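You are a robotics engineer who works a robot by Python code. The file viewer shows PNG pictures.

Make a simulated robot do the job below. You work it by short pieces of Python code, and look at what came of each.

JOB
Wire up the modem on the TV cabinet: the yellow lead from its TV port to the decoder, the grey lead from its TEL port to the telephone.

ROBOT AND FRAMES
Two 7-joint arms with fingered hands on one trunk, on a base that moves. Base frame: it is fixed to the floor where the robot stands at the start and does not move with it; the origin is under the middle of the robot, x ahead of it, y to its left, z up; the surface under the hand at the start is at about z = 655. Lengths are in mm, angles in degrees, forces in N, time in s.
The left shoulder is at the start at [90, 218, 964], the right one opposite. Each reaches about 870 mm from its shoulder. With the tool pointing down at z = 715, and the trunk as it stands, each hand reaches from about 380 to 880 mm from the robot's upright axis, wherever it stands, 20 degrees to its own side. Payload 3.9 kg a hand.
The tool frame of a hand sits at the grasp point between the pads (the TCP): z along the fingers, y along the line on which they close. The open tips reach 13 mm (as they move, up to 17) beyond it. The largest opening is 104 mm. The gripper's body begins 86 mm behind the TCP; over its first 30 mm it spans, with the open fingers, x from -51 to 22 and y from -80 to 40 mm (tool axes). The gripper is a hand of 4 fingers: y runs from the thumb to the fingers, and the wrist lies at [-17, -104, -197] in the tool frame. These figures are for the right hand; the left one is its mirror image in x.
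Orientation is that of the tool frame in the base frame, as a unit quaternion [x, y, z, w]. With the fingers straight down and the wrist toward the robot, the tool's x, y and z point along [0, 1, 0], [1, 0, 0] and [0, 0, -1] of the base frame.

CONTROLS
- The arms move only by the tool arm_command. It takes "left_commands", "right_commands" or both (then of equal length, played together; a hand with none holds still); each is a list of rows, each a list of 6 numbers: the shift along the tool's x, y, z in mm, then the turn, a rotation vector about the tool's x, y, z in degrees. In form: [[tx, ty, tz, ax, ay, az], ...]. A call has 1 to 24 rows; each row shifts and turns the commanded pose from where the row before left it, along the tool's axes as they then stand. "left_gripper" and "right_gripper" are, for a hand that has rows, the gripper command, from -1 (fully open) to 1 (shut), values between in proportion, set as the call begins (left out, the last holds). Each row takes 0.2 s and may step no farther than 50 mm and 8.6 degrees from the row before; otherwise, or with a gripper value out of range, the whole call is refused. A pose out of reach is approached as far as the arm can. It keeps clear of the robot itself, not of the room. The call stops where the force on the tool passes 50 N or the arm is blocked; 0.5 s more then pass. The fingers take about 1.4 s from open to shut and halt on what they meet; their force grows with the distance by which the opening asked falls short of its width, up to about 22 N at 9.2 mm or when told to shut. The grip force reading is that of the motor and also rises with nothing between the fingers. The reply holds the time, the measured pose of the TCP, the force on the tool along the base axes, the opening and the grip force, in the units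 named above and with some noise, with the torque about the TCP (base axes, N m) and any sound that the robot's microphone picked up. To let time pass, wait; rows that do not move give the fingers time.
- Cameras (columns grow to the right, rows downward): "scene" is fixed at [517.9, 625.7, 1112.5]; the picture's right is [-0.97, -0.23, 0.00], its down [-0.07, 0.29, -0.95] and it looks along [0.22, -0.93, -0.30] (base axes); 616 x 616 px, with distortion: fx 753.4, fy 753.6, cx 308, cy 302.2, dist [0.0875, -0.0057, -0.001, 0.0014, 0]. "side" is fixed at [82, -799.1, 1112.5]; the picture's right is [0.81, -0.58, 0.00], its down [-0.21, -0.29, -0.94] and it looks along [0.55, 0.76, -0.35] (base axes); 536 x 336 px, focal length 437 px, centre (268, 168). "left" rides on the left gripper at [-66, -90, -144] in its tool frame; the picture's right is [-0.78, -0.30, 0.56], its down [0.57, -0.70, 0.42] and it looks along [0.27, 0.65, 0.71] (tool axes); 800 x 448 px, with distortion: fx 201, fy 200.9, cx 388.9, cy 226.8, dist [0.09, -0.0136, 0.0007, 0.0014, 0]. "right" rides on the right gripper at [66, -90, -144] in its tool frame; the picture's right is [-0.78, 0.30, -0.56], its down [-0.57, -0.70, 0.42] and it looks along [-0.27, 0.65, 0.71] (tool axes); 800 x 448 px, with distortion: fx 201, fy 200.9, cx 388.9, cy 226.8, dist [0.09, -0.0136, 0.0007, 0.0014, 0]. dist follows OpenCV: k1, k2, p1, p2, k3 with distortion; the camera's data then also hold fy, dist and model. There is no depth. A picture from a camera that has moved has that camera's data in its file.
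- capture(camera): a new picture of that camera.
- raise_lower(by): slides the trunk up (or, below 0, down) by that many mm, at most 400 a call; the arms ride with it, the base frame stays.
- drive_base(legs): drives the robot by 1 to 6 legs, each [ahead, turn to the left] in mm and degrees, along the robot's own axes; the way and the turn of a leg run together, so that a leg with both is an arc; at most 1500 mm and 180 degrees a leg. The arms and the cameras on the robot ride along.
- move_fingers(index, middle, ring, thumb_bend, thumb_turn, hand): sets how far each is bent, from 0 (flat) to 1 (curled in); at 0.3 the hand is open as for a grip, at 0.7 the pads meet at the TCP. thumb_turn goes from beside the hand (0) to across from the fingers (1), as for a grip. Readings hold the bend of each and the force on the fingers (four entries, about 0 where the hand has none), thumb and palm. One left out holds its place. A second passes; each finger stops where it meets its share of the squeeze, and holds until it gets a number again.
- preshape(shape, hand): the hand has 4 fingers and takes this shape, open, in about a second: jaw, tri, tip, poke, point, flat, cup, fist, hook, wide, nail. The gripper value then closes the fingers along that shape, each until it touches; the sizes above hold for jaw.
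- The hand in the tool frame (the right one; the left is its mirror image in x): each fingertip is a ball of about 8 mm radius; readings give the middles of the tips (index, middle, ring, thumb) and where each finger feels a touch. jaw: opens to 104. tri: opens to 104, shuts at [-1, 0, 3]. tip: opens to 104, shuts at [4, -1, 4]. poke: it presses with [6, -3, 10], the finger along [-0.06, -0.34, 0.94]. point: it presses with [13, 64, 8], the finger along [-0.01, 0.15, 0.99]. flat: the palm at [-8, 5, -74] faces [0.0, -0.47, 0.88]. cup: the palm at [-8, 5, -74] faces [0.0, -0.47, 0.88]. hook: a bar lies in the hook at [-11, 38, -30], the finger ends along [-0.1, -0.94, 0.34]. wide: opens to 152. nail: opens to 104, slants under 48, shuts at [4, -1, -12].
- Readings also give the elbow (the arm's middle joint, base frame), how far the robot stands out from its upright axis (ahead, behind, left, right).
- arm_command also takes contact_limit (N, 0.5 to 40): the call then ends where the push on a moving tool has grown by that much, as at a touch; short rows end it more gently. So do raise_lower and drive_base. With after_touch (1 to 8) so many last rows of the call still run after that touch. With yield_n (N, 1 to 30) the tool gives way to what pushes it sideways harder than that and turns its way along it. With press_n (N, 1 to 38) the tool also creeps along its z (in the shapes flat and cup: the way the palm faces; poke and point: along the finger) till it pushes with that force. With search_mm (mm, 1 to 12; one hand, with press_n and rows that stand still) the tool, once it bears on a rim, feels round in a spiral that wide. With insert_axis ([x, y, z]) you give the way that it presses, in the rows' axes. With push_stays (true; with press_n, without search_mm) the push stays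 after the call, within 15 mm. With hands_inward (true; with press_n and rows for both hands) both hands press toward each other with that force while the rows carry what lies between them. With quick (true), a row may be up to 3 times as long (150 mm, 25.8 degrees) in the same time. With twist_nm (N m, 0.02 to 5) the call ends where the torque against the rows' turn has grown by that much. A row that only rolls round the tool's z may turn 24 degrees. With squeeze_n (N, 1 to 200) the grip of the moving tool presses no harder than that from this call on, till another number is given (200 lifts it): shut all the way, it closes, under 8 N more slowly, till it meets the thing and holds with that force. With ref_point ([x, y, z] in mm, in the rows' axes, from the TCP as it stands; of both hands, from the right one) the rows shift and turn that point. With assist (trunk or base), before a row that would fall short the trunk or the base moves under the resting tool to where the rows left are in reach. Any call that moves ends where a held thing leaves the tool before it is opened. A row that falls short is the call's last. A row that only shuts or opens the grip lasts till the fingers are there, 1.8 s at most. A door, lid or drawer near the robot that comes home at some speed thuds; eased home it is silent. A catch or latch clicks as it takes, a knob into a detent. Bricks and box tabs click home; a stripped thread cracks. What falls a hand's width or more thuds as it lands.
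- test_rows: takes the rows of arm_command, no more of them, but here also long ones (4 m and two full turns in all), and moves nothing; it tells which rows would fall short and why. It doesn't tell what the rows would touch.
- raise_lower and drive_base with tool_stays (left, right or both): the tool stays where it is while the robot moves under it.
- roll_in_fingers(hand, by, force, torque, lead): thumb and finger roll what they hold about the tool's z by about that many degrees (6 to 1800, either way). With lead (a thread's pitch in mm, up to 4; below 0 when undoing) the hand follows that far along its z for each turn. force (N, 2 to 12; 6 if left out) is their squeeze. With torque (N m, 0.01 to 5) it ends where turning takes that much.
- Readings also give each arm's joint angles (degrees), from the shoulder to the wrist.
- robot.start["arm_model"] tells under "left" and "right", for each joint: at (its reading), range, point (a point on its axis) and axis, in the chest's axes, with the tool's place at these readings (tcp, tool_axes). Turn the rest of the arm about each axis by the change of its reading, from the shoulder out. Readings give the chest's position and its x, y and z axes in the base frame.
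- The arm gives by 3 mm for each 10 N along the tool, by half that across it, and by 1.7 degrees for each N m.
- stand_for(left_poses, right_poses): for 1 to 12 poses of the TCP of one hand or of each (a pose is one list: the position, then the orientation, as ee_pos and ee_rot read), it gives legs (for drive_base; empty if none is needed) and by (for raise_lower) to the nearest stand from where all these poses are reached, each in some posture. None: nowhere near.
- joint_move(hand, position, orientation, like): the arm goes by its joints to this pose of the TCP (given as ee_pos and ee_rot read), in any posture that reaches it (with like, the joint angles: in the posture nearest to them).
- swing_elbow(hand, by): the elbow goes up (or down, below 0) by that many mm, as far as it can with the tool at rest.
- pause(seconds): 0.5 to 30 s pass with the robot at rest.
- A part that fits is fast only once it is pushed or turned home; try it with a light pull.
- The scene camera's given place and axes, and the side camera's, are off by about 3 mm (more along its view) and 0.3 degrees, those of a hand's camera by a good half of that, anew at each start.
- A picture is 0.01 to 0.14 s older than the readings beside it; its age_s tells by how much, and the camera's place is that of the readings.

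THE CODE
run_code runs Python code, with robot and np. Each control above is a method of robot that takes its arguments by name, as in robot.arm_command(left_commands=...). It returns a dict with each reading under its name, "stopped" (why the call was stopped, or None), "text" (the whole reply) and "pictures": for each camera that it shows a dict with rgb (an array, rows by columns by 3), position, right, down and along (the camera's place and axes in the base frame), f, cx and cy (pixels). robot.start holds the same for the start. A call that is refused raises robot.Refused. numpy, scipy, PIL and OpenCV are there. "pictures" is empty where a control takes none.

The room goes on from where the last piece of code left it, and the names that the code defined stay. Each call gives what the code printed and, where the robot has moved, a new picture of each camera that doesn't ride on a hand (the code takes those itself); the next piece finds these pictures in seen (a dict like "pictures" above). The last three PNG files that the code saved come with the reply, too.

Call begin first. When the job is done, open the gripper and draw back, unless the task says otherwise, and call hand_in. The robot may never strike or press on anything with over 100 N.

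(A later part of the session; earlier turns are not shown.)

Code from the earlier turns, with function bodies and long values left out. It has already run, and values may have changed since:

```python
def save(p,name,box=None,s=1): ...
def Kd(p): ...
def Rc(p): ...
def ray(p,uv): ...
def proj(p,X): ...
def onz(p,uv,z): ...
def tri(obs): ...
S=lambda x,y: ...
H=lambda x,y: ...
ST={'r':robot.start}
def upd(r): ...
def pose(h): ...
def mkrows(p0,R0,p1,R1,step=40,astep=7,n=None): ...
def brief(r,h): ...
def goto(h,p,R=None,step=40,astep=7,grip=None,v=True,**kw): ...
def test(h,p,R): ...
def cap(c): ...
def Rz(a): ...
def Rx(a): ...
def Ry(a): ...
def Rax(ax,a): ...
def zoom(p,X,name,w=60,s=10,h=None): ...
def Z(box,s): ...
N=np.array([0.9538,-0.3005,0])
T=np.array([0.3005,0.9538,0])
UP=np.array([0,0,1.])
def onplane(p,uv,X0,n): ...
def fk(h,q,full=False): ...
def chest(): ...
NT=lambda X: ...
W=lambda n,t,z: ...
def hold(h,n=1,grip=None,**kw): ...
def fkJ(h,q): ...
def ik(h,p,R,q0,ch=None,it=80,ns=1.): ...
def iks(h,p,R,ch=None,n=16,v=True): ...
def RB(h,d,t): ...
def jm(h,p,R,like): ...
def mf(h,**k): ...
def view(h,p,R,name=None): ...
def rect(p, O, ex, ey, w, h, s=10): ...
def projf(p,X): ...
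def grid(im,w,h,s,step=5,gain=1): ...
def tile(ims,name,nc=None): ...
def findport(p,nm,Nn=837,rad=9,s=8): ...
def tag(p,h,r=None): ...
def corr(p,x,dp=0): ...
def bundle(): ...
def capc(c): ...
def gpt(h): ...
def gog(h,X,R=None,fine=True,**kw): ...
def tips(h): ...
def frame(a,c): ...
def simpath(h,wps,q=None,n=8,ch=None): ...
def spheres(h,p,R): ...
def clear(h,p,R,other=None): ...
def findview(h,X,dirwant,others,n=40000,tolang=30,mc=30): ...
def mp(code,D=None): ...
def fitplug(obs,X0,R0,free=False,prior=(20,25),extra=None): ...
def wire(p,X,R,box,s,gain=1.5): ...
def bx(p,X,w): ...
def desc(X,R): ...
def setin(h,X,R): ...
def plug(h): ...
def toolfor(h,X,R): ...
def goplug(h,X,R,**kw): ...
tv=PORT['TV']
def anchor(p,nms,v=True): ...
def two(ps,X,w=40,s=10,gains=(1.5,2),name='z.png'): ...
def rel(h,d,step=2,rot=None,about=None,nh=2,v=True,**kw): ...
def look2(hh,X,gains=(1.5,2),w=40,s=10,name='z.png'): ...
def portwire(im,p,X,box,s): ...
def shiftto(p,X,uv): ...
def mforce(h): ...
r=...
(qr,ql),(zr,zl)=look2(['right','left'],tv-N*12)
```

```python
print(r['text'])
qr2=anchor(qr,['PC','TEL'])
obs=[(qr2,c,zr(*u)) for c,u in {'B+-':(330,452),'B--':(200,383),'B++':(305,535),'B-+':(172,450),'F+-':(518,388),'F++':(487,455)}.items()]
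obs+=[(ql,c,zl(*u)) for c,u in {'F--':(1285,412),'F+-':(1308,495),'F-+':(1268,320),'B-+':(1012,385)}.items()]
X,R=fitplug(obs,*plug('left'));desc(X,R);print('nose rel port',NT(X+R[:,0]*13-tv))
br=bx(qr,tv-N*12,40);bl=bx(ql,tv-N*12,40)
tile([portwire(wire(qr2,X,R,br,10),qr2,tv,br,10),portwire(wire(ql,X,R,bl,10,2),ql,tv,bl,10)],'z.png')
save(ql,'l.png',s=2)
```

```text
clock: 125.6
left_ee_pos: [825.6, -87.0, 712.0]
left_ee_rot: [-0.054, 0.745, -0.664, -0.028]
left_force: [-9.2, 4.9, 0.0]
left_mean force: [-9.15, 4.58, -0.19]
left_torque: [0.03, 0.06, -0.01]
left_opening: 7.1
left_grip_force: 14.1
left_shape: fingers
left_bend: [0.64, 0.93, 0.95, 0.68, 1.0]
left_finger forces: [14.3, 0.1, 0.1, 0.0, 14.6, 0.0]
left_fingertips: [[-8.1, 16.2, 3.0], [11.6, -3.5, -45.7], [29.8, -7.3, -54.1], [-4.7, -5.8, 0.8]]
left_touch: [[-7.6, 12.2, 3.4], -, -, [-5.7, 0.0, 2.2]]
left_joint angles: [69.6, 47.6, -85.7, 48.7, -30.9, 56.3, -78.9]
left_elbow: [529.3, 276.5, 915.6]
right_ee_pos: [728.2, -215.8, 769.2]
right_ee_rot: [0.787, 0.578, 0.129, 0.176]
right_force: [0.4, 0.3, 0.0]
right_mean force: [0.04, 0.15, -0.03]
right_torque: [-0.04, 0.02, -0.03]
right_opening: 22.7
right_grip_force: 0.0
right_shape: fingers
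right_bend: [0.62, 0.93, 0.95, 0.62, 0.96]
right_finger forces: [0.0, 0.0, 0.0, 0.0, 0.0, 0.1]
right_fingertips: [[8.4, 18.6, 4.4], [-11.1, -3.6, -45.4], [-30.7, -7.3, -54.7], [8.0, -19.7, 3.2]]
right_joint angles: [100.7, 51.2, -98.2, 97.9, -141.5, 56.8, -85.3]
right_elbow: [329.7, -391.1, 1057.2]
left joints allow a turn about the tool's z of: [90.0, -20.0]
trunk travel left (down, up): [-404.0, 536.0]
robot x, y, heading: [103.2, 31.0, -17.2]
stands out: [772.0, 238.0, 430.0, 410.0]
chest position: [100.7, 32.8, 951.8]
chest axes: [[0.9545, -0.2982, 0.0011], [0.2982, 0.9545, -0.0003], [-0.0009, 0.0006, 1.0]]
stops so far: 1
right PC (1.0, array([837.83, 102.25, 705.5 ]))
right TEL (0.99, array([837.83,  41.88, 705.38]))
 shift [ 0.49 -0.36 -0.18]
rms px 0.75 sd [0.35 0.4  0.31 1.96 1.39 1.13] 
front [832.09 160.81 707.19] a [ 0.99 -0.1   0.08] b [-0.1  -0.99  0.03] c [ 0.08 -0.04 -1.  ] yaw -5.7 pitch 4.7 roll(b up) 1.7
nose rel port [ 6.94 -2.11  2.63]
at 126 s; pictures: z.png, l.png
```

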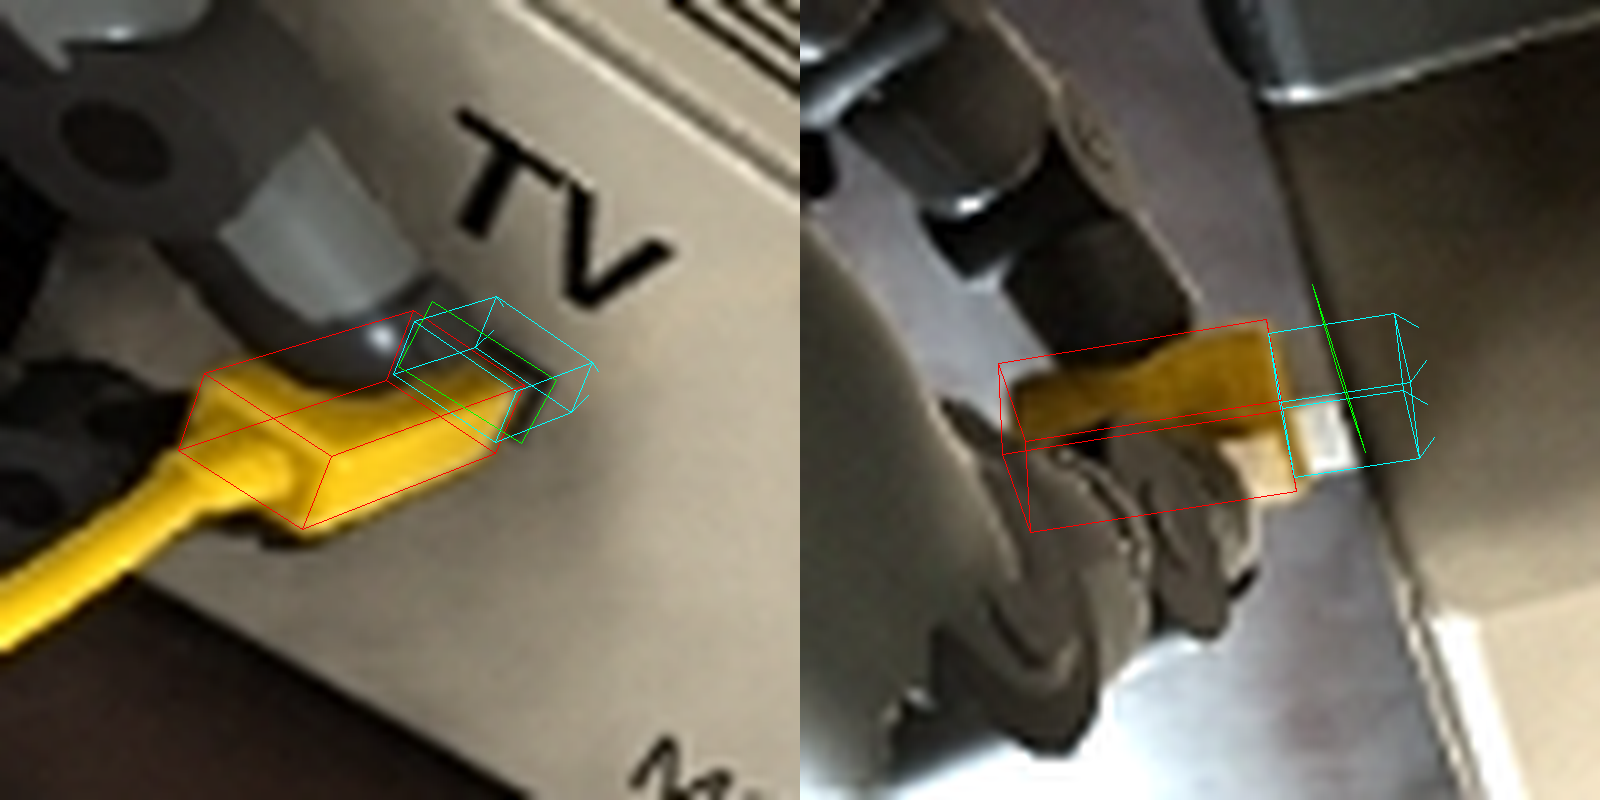

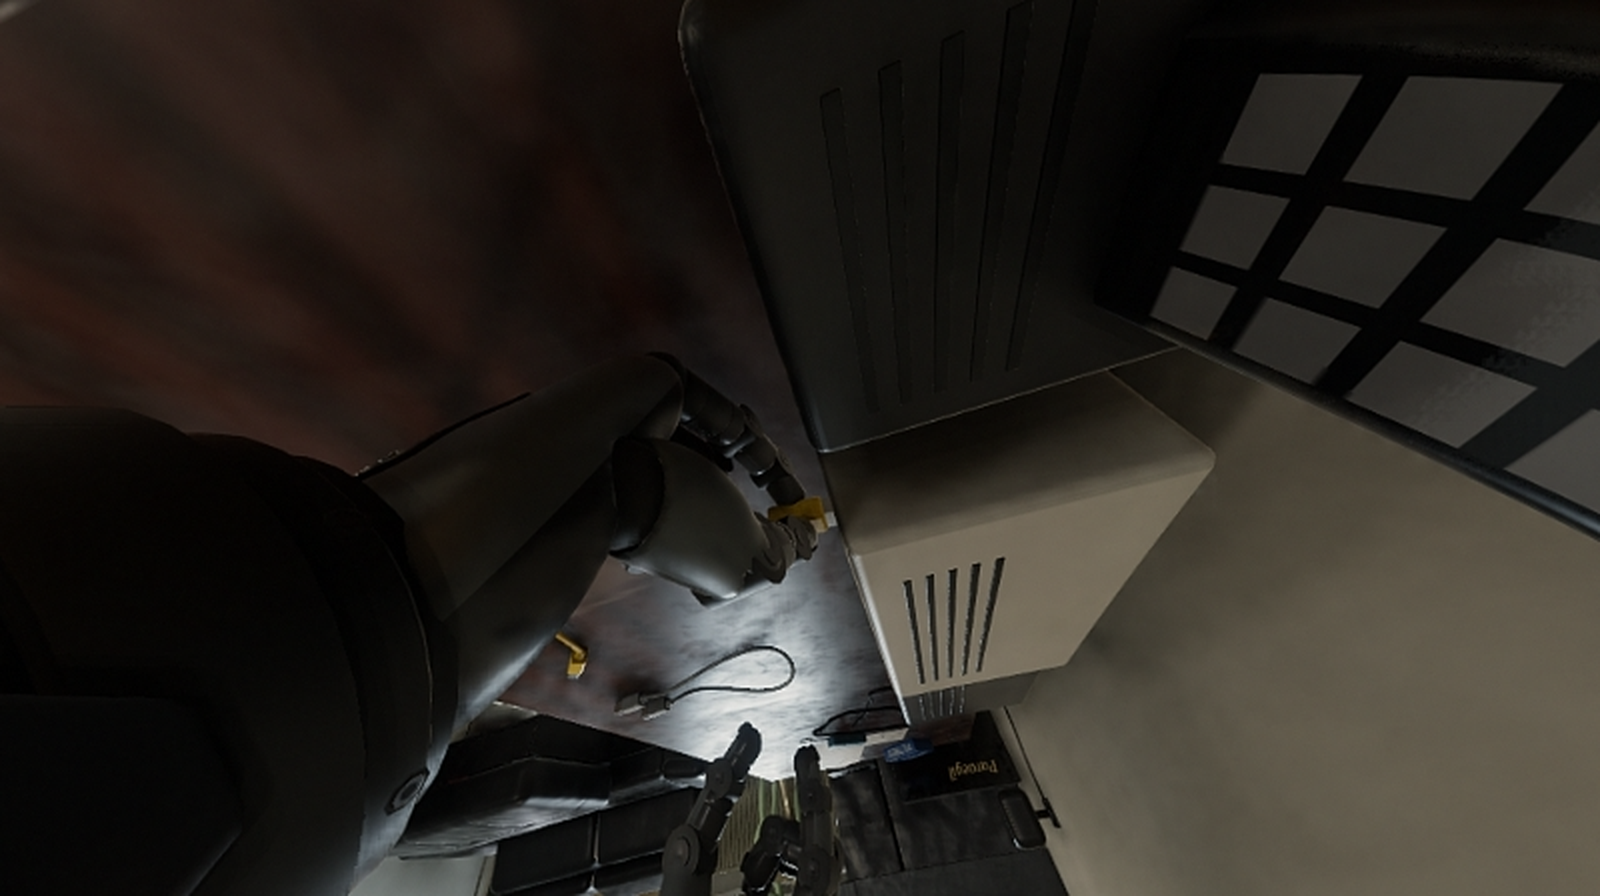

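```python
for d in [-T*1.0,-T*1.0+UP*.5,-T*0.7+UP*.5]:
    r=rel('left',d,step=0.5,nh=3)
    print('   mean',mforce('left'),r['left_torque'],r['left_fingertips'][0],r['left_fingertips'][3],r.get('left_touch'))
(qr,ql),(zr,zl)=look2(['right','left'],tv-N*12)
```

```text
left t 126.9 F(NTZ) [-9.33  1.99 -1.  ] ff [14.4, 0.1, 0.1, 0.1, 14.6, 0.0] stop None G [821.97 164.28 711.44]
   mean [-10.17   2.25  -0.25] [0.03, 0.06, 0.0] [-8.1, 16.2, 3.0] [-4.7, -5.8, 0.8] [[-7.5, 12.7, 2.7], None, None, [-6.4, -0.6, 2.6]]
left t 128.2 F(NTZ) [-11.57   2.44   1.  ] ff [14.5, 0.0, 0.1, 0.0, 15.0, 0.0] stop None G [822.95 164.48 712.14]
   mean [-10.71   3.31   0.33] [0.06, 0.05, 0.02] [-8.1, 16.2, 3.0] [-4.7, -5.8, 0.8] [[-8.3, 12.5, 3.1], None, None, [-6.8, 0.0, 1.6]]
left t 129.3 F(NTZ) [-9.17  4.14 -0.6 ] ff [15.2, 0.1, 0.0, 0.0, 14.5, 0.1] stop None G [822.82 163.93 712.42]
   mean [-9.57  3.57 -1.32] [0.04, 0.07, 0.03] [-8.1, 16.2, 3.0] [-5.2, -4.5, 0.9] [[-7.7, 11.5, 3.0], None, None, [-5.9, 0.2, 2.4]]
at 129 s; pictures: scene, side, z.png
```

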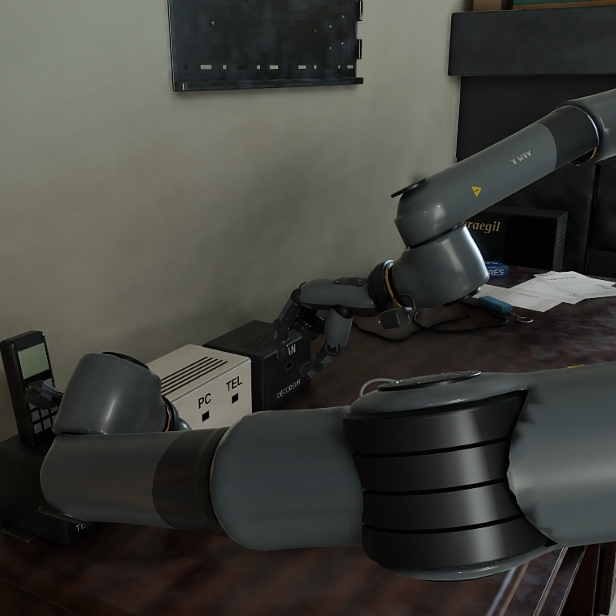

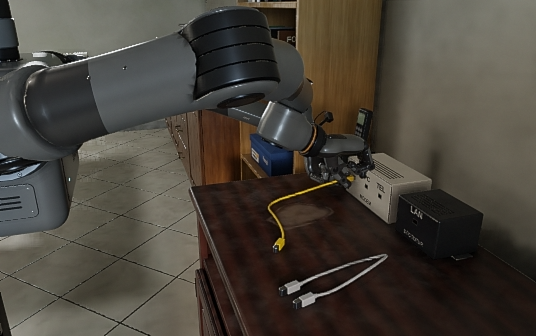

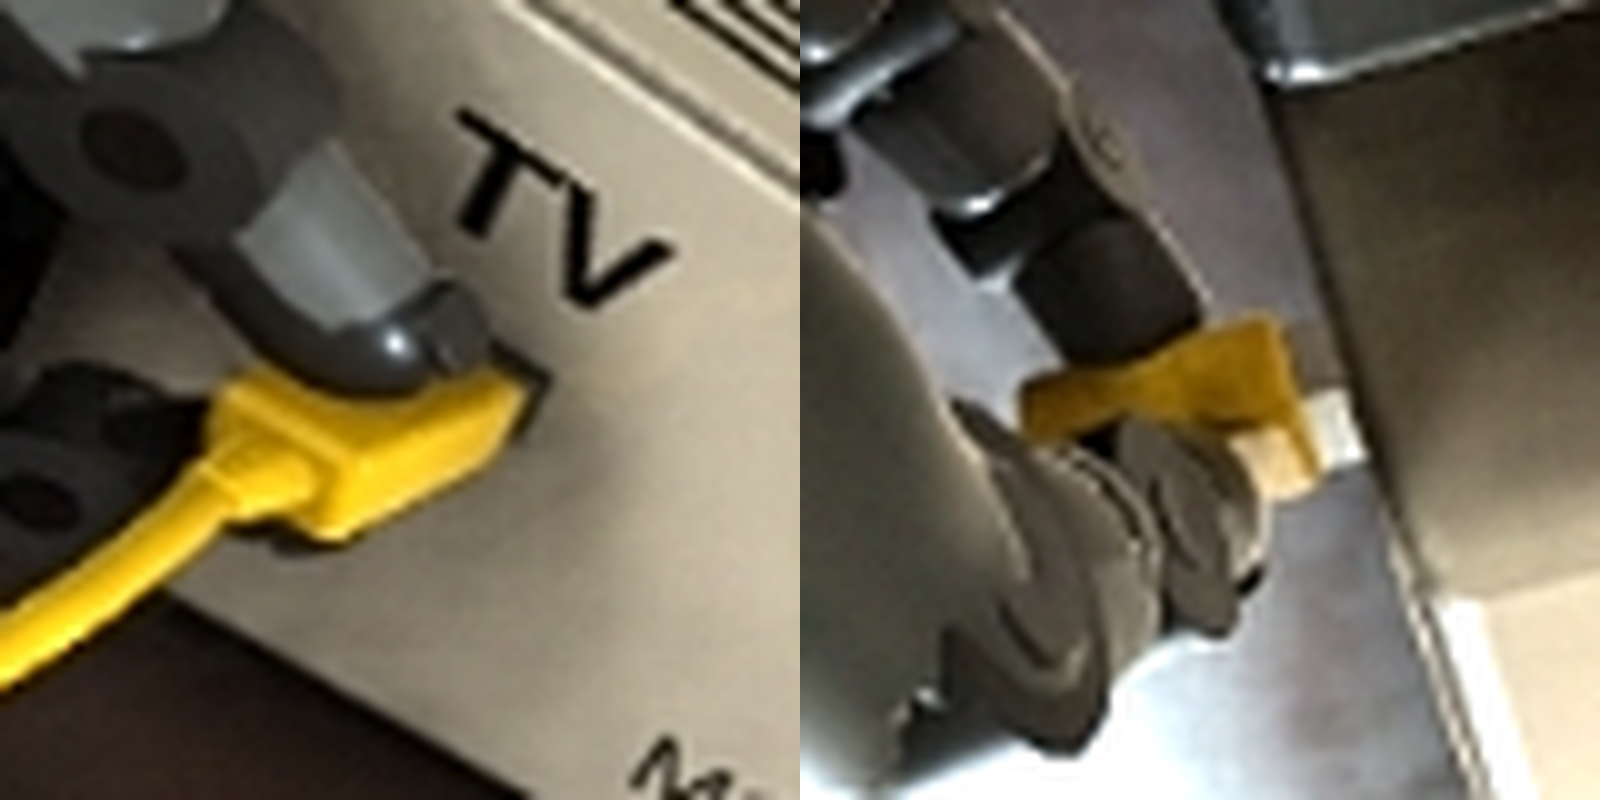

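```python
for i in range(4):
    r=rel('left',N*1.2,step=0.6,nh=3)
    print('   mean',mforce('left'),r['left_torque'],r['left_fingertips'][0],r['left_fingertips'][3],r.get('left_touch'))
    if mforce('left')[0]<-15 or r['stopped']:break
(qr,ql),(zr,zl)=look2(['right','left'],tv-N*12)
```

```text
left t 130.6 F(NTZ) [-11.2   3.6  -1.1] ff [15.3, 0.0, 0.0, 0.0, 14.5, 0.0] stop None G [822.82 163.93 712.62]
   mean [-11.45   3.45  -1.55] [0.08, 0.1, 0.0] [-8.1, 16.2, 3.0] [-5.2, -4.5, 0.9] [[-7.4, 12.0, 3.1], None, None, [-5.8, -0.3, 2.0]]
left t 131.9 F(NTZ) [-8.94  2.74 -1.  ] ff [15.2, 0.0, 0.1, 0.0, 14.4, 0.0] stop None G [825.1  164.02 713.72]
   mean [-8.84  2.78 -1.2 ] [0.06, 0.08, 0.03] [-8.1, 16.2, 3.0] [-5.2, -4.5, 0.9] [[-8.0, 11.8, 2.9], None, None, [-5.8, 0.3, 1.7]]
left t 133.2 F(NTZ) [-8.93  3.06 -1.6 ] ff [15.3, 0.1, 0.1, 0.1, 14.1, 0.0] stop None G [825.85 163.33 713.12]
  >> heard: snap
   mean [-8.73  2.67 -1.7 ] [0.07, 0.03, 0.0] [-8.1, 16.2, 3.0] [-5.2, -4.5, 0.9] [[-8.0, 12.0, 3.3], None, None, [-5.7, 0.6, 2.0]]
left t 134.5 F(NTZ) [-11.72   2.91  -1.3 ] ff [15.4, 0.1, 0.0, 0.0, 14.5, 0.0] stop None G [827.22 164.56 713.81]
   mean [-11.95   3.35  -1.03] [0.06, 0.1, 0.03] [-7.4, 17.3, 2.4] [-5.2, -4.5, 0.9] [[-7.5, 12.3, 3.2], None, None, [-5.7, 0.1, 1.7]]
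at 135 s; pictures: scene, side, z.png
```

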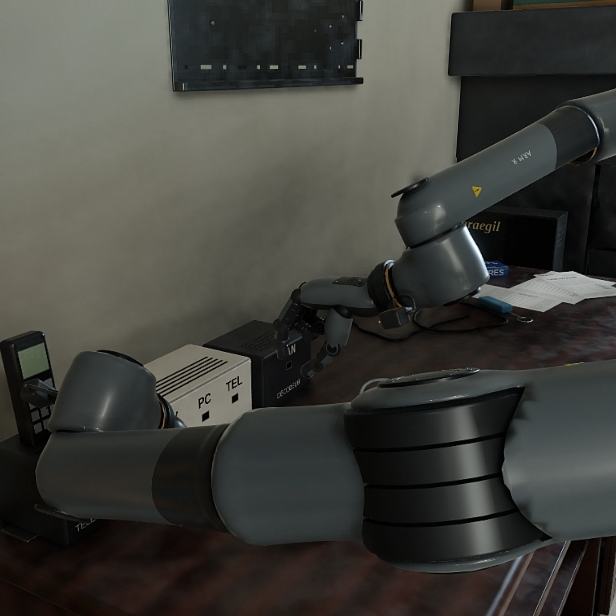

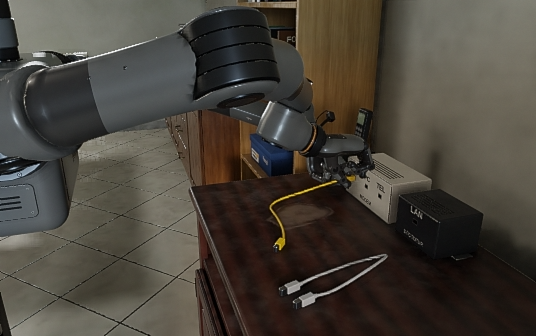

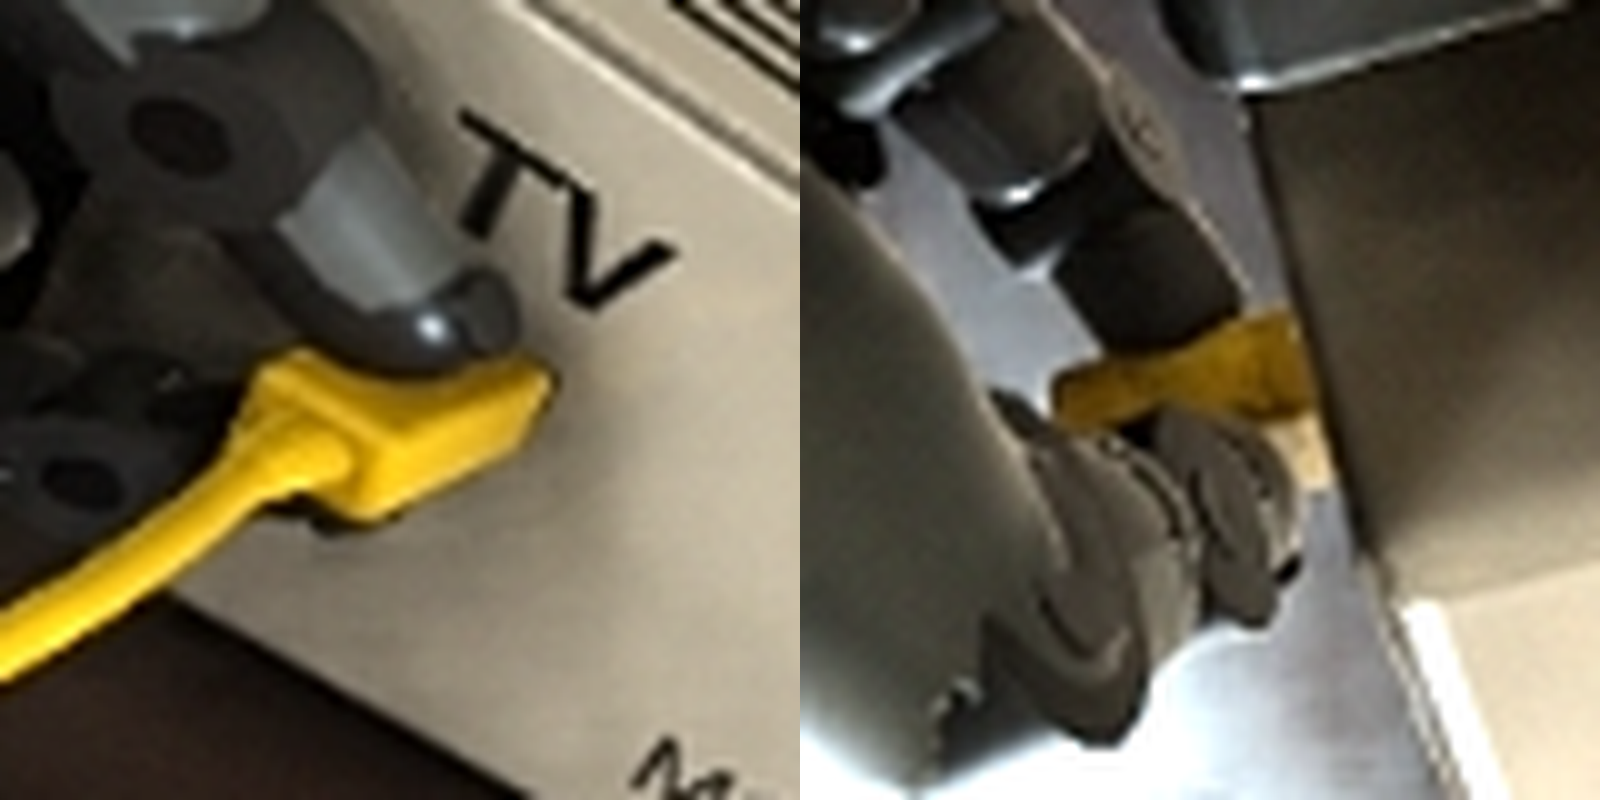

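```python
r=rel('left',-N*3+T*1.2-UP*.4,step=0.6,nh=3);print(mforce('left'))
for i in range(6):
    f=mforce('left')
    if f[0]>2:break
    r=rel('left',-N*1.0+T*np.clip(f[1]*.3,-.6,.6)+UP*np.clip(f[2]*.3,-.6,.6),step=0.6,nh=3);print('   mean',mforce('left'))
(qr,ql),(zr,zl)=look2(['right','left'],tv-N*12)
```

```text
left t 136.4 F(NTZ) [-4.19  0.99 -0.6 ] ff [14.7, 0.0, 0.1, 0.0, 14.2, 0.1] stop None G [825.79 163.82 712.85]
[-4.82  1.72 -0.71]
left t 137.5 F(NTZ) [-2.56  0.14  0.6 ] ff [14.7, 0.0, 0.0, 0.0, 13.8, 0.0] stop None G [825.57 163.87 712.85]
   mean [-3.18  0.59 -0.78]
left t 138.6 F(NTZ) [-1.43  1.54 -0.1 ] ff [14.1, 0.0, 0.0, 0.0, 14.5, 0.1] stop None G [825.02 164.64 712.88]
   mean [-0.86  1.59  0.22]
left t 139.7 F(NTZ) [1.51 1.21 0.7 ] ff [13.9, 0.1, 0.0, 0.0, 14.2, 0.1] stop None G [824.48 164.67 712.99]
   mean [2.35 0.34 0.03]
at 140 s; pictures: scene, side, z.png
```

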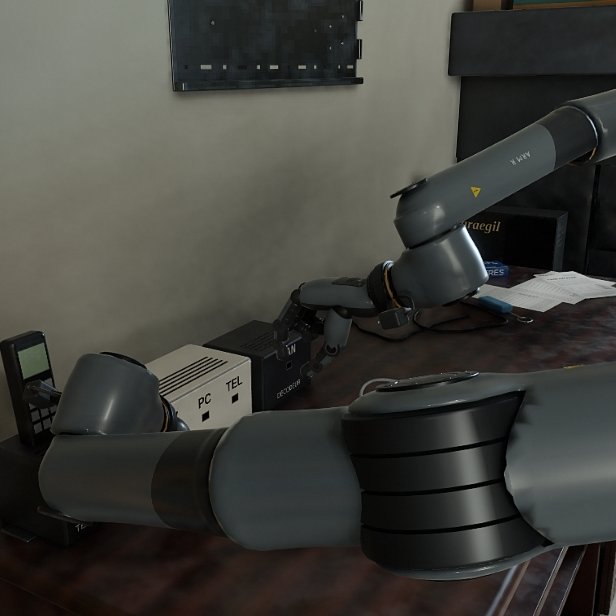

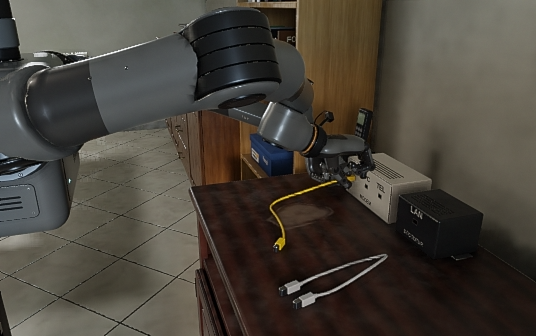

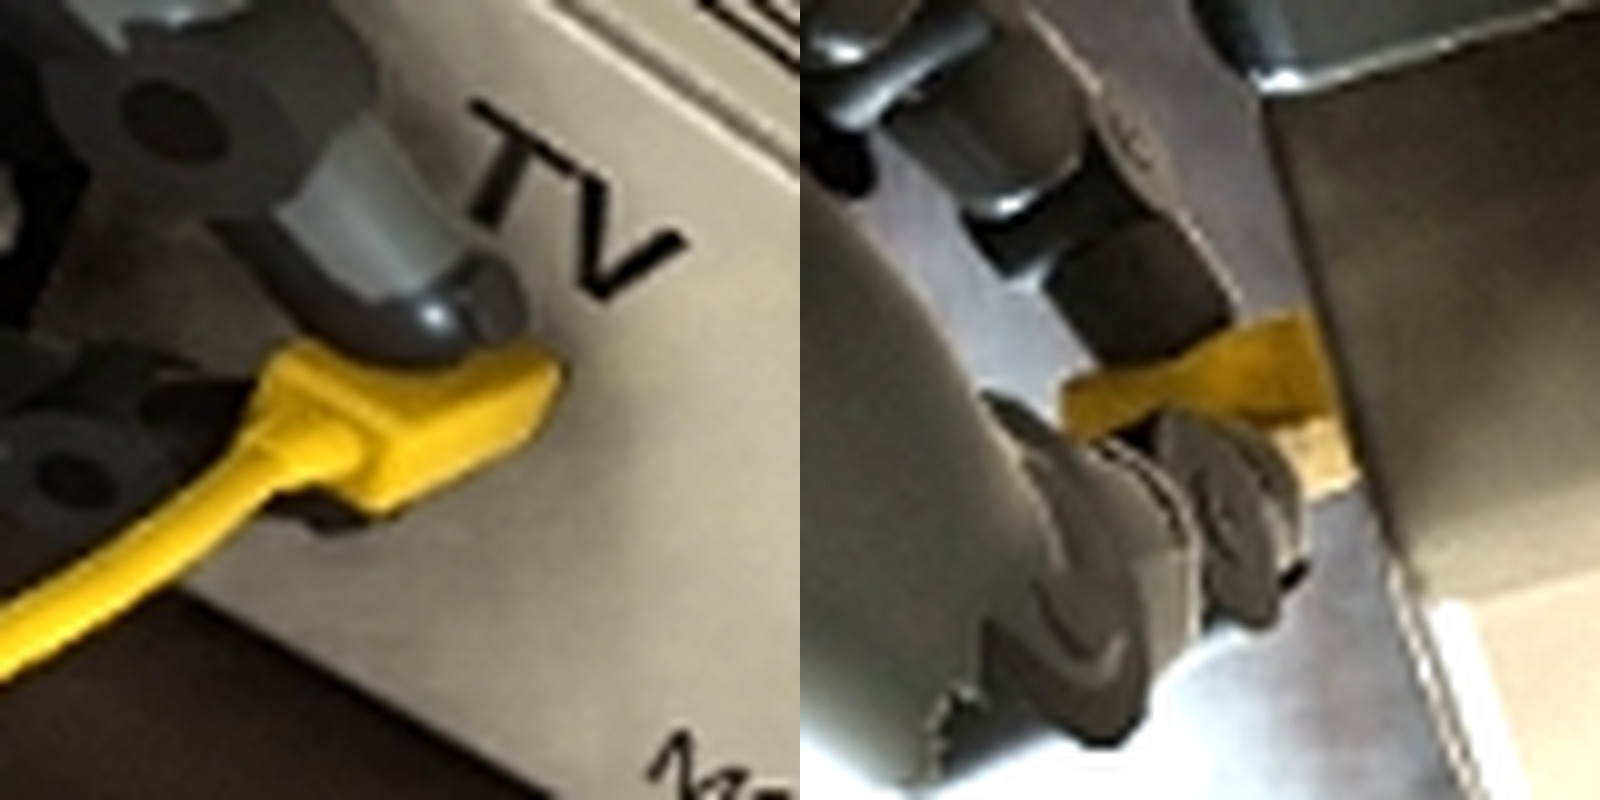

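```python
r=rel('left',N*0.8,step=0.8,nh=1)
r=mf('left',index=0.615,thumb_bend=0.58,thumb_turn=0.94)
print(r['left_force'])
r=rel('left',T*28-N*6,step=3,contact_limit=3)
r=rel('left',T*10-N*25+UP*25,step=5,contact_limit=3)
r=rel('left',-N*40+UP*50,step=15)
qr=capc('right');ql=capc('left');save(qr,'r.png',s=2);save(ql,'l.png',s=2);two([qr,ql],tv-N*12)
```

```text
left t 140.4 F(NTZ) [ 1.13 -0.59  1.4 ] ff [13.6, 0.0, 0.0, 0.0, 14.5, 0.1] stop None G [824.67 164.72 712.88]
{'index': 0.615, 'thumb_bend': 0.58, 'thumb_turn': 0.94} -> [0.61, 0.93, 0.95, 0.56, 0.96] idx [-9.2, 19.9, 3.4] th [-6.8, -26.2, 3.2] [0.1, 0.1, 0.1, 0.0, 0.0, 0.0] 31.6
[-0.3, -0.1, 0.5]
left t 144.2 F(NTZ) [ 0.38 -0.2   0.2 ] ff [0.0, 0.0, 0.1, 0.0, 0.0, 0.0] stop None G [820.25 192.05 713.28]
left t 146.4 F(NTZ) [-0.08  0.6   0.2 ] ff [0.1, 0.1, 0.0, 0.1, 0.0, 0.0] stop None G [794.47 201.37 737.07]
left t 148.0 F(NTZ) [ 0.69 -0.2   0.5 ] ff [0.0, 0.0, 0.0, 0.0, 0.0, 0.0] stop None G [755.32 201.48 788.28]
at 148 s; pictures: scene, side, r.png, l.png, z.png
```

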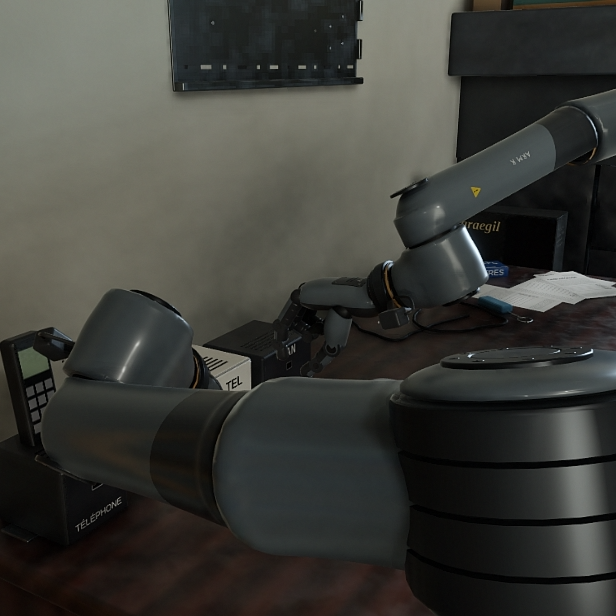

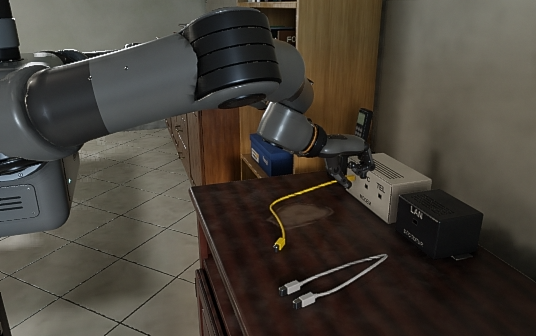

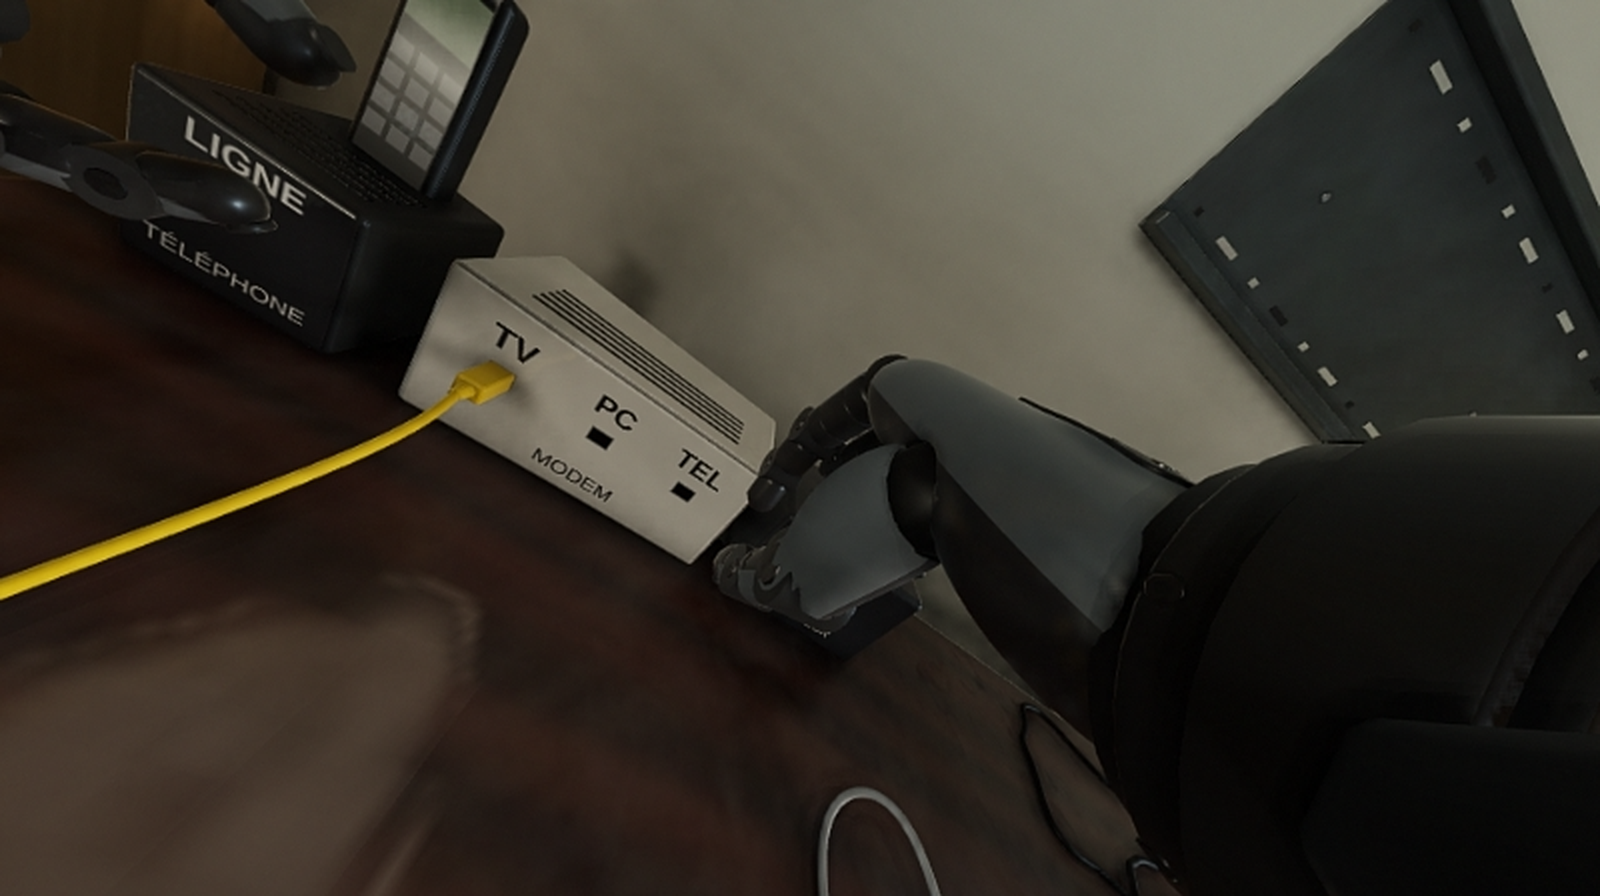

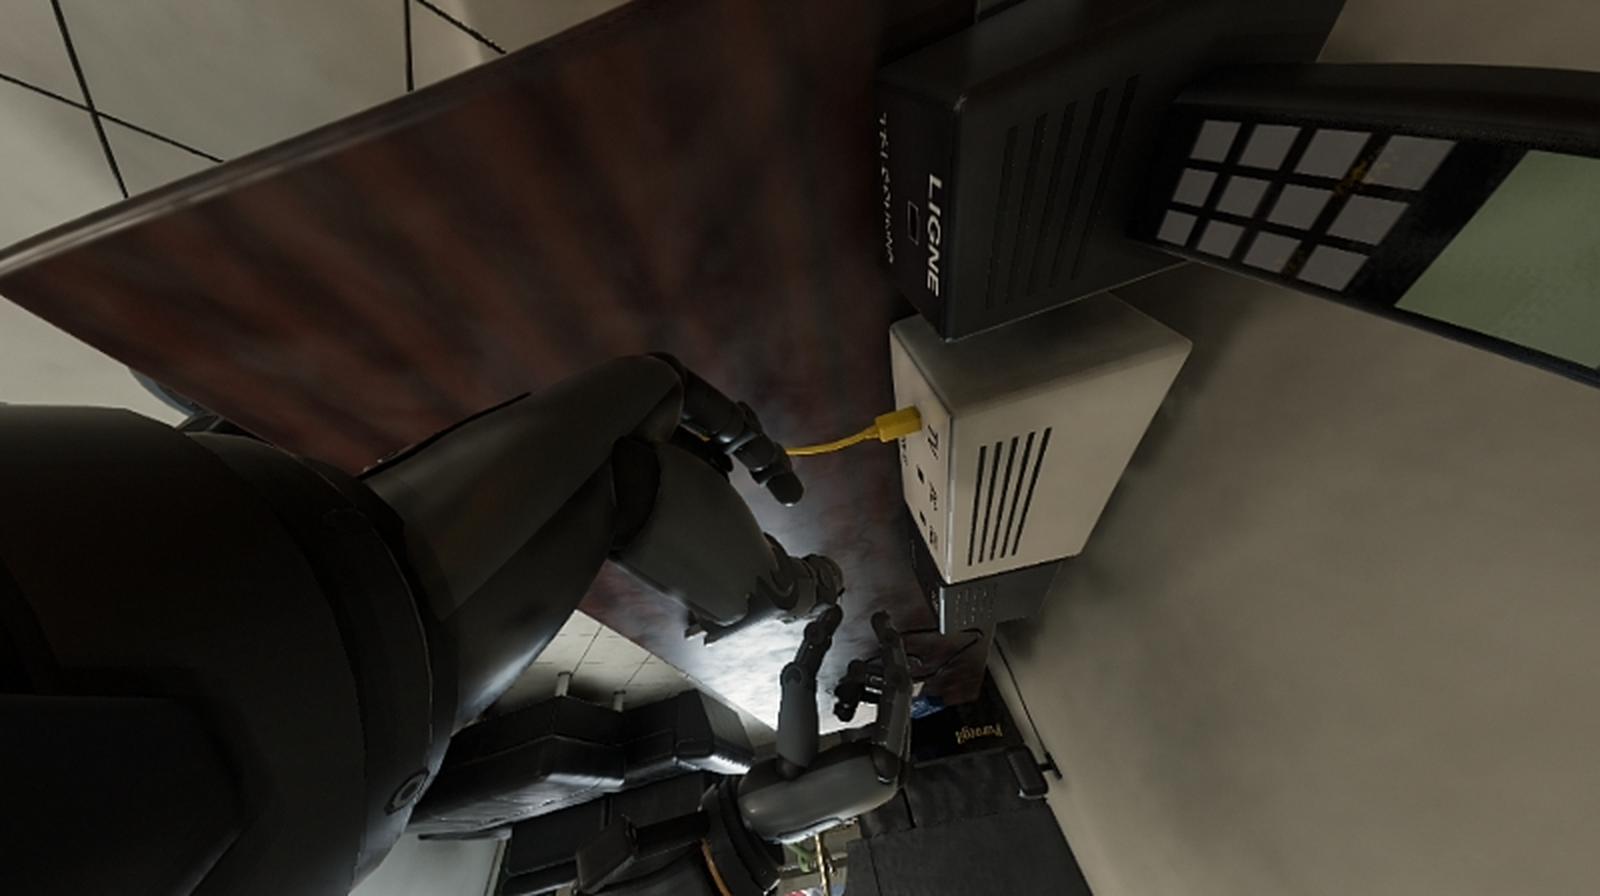

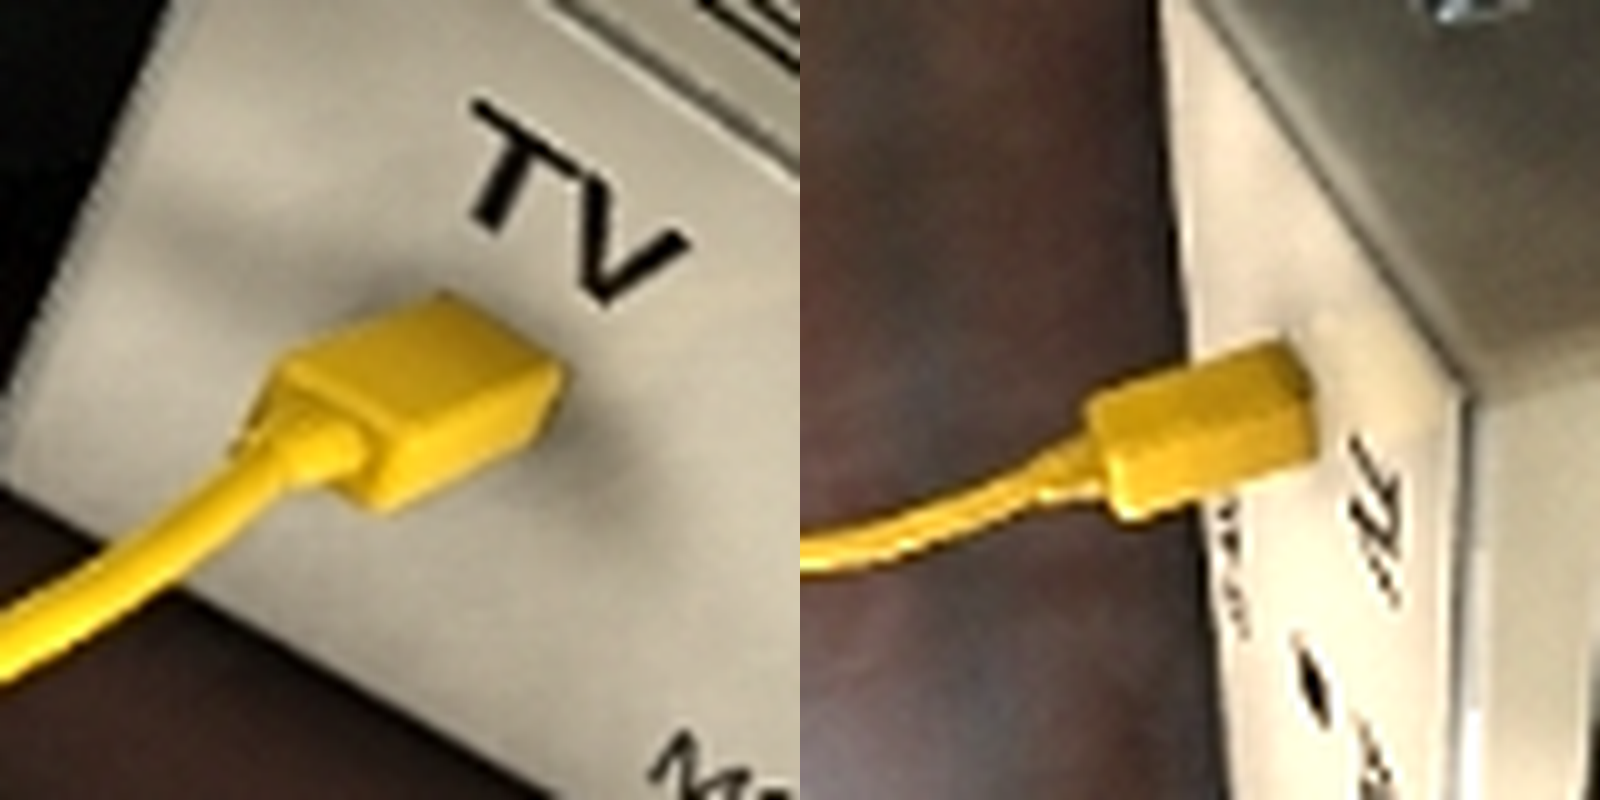

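```python
r=gog('left',W(690,260,880),fine=False)
r=gog('right',W(680,-70,760),np.c_[T,N,-UP],step=25)
qr=capc('right');save(qr,'r.png',s=2)
s=capc('side');y2=onz(s,(280,244),662);print(NT(y2))
tile([grid(rect(qr,[*y2[:2],668],-T,N,50,50,8),50,50,8,gain=1.5)],'z.png')
two([qr,s],y2,gains=(1.5,1.5),name='z2.png');
```

```text
left t 149.3 pos [728.4, 43.0, 879.6] F [-0.4, 0.1, -0.1] T [-0.01, 0.01, 0.02] open 31.2 gf 0.1 stop None
  G [736.23  39.89 879.08] NT [690.23 259.28 879.08]
right t 152.3 pos [626.2, -279.0, 762.2] F [-0.3, -0.2, 0.8] T [-0.03, -0.05, 0.01] open 22.7 gf 0.1 stop None
  G [ 627.85 -271.46  758.78] NT [680.41 -70.25 758.78]
[578.82 -16.98 662.  ]
at 152 s; pictures: scene, side, r.png, z.png, z2.png
```

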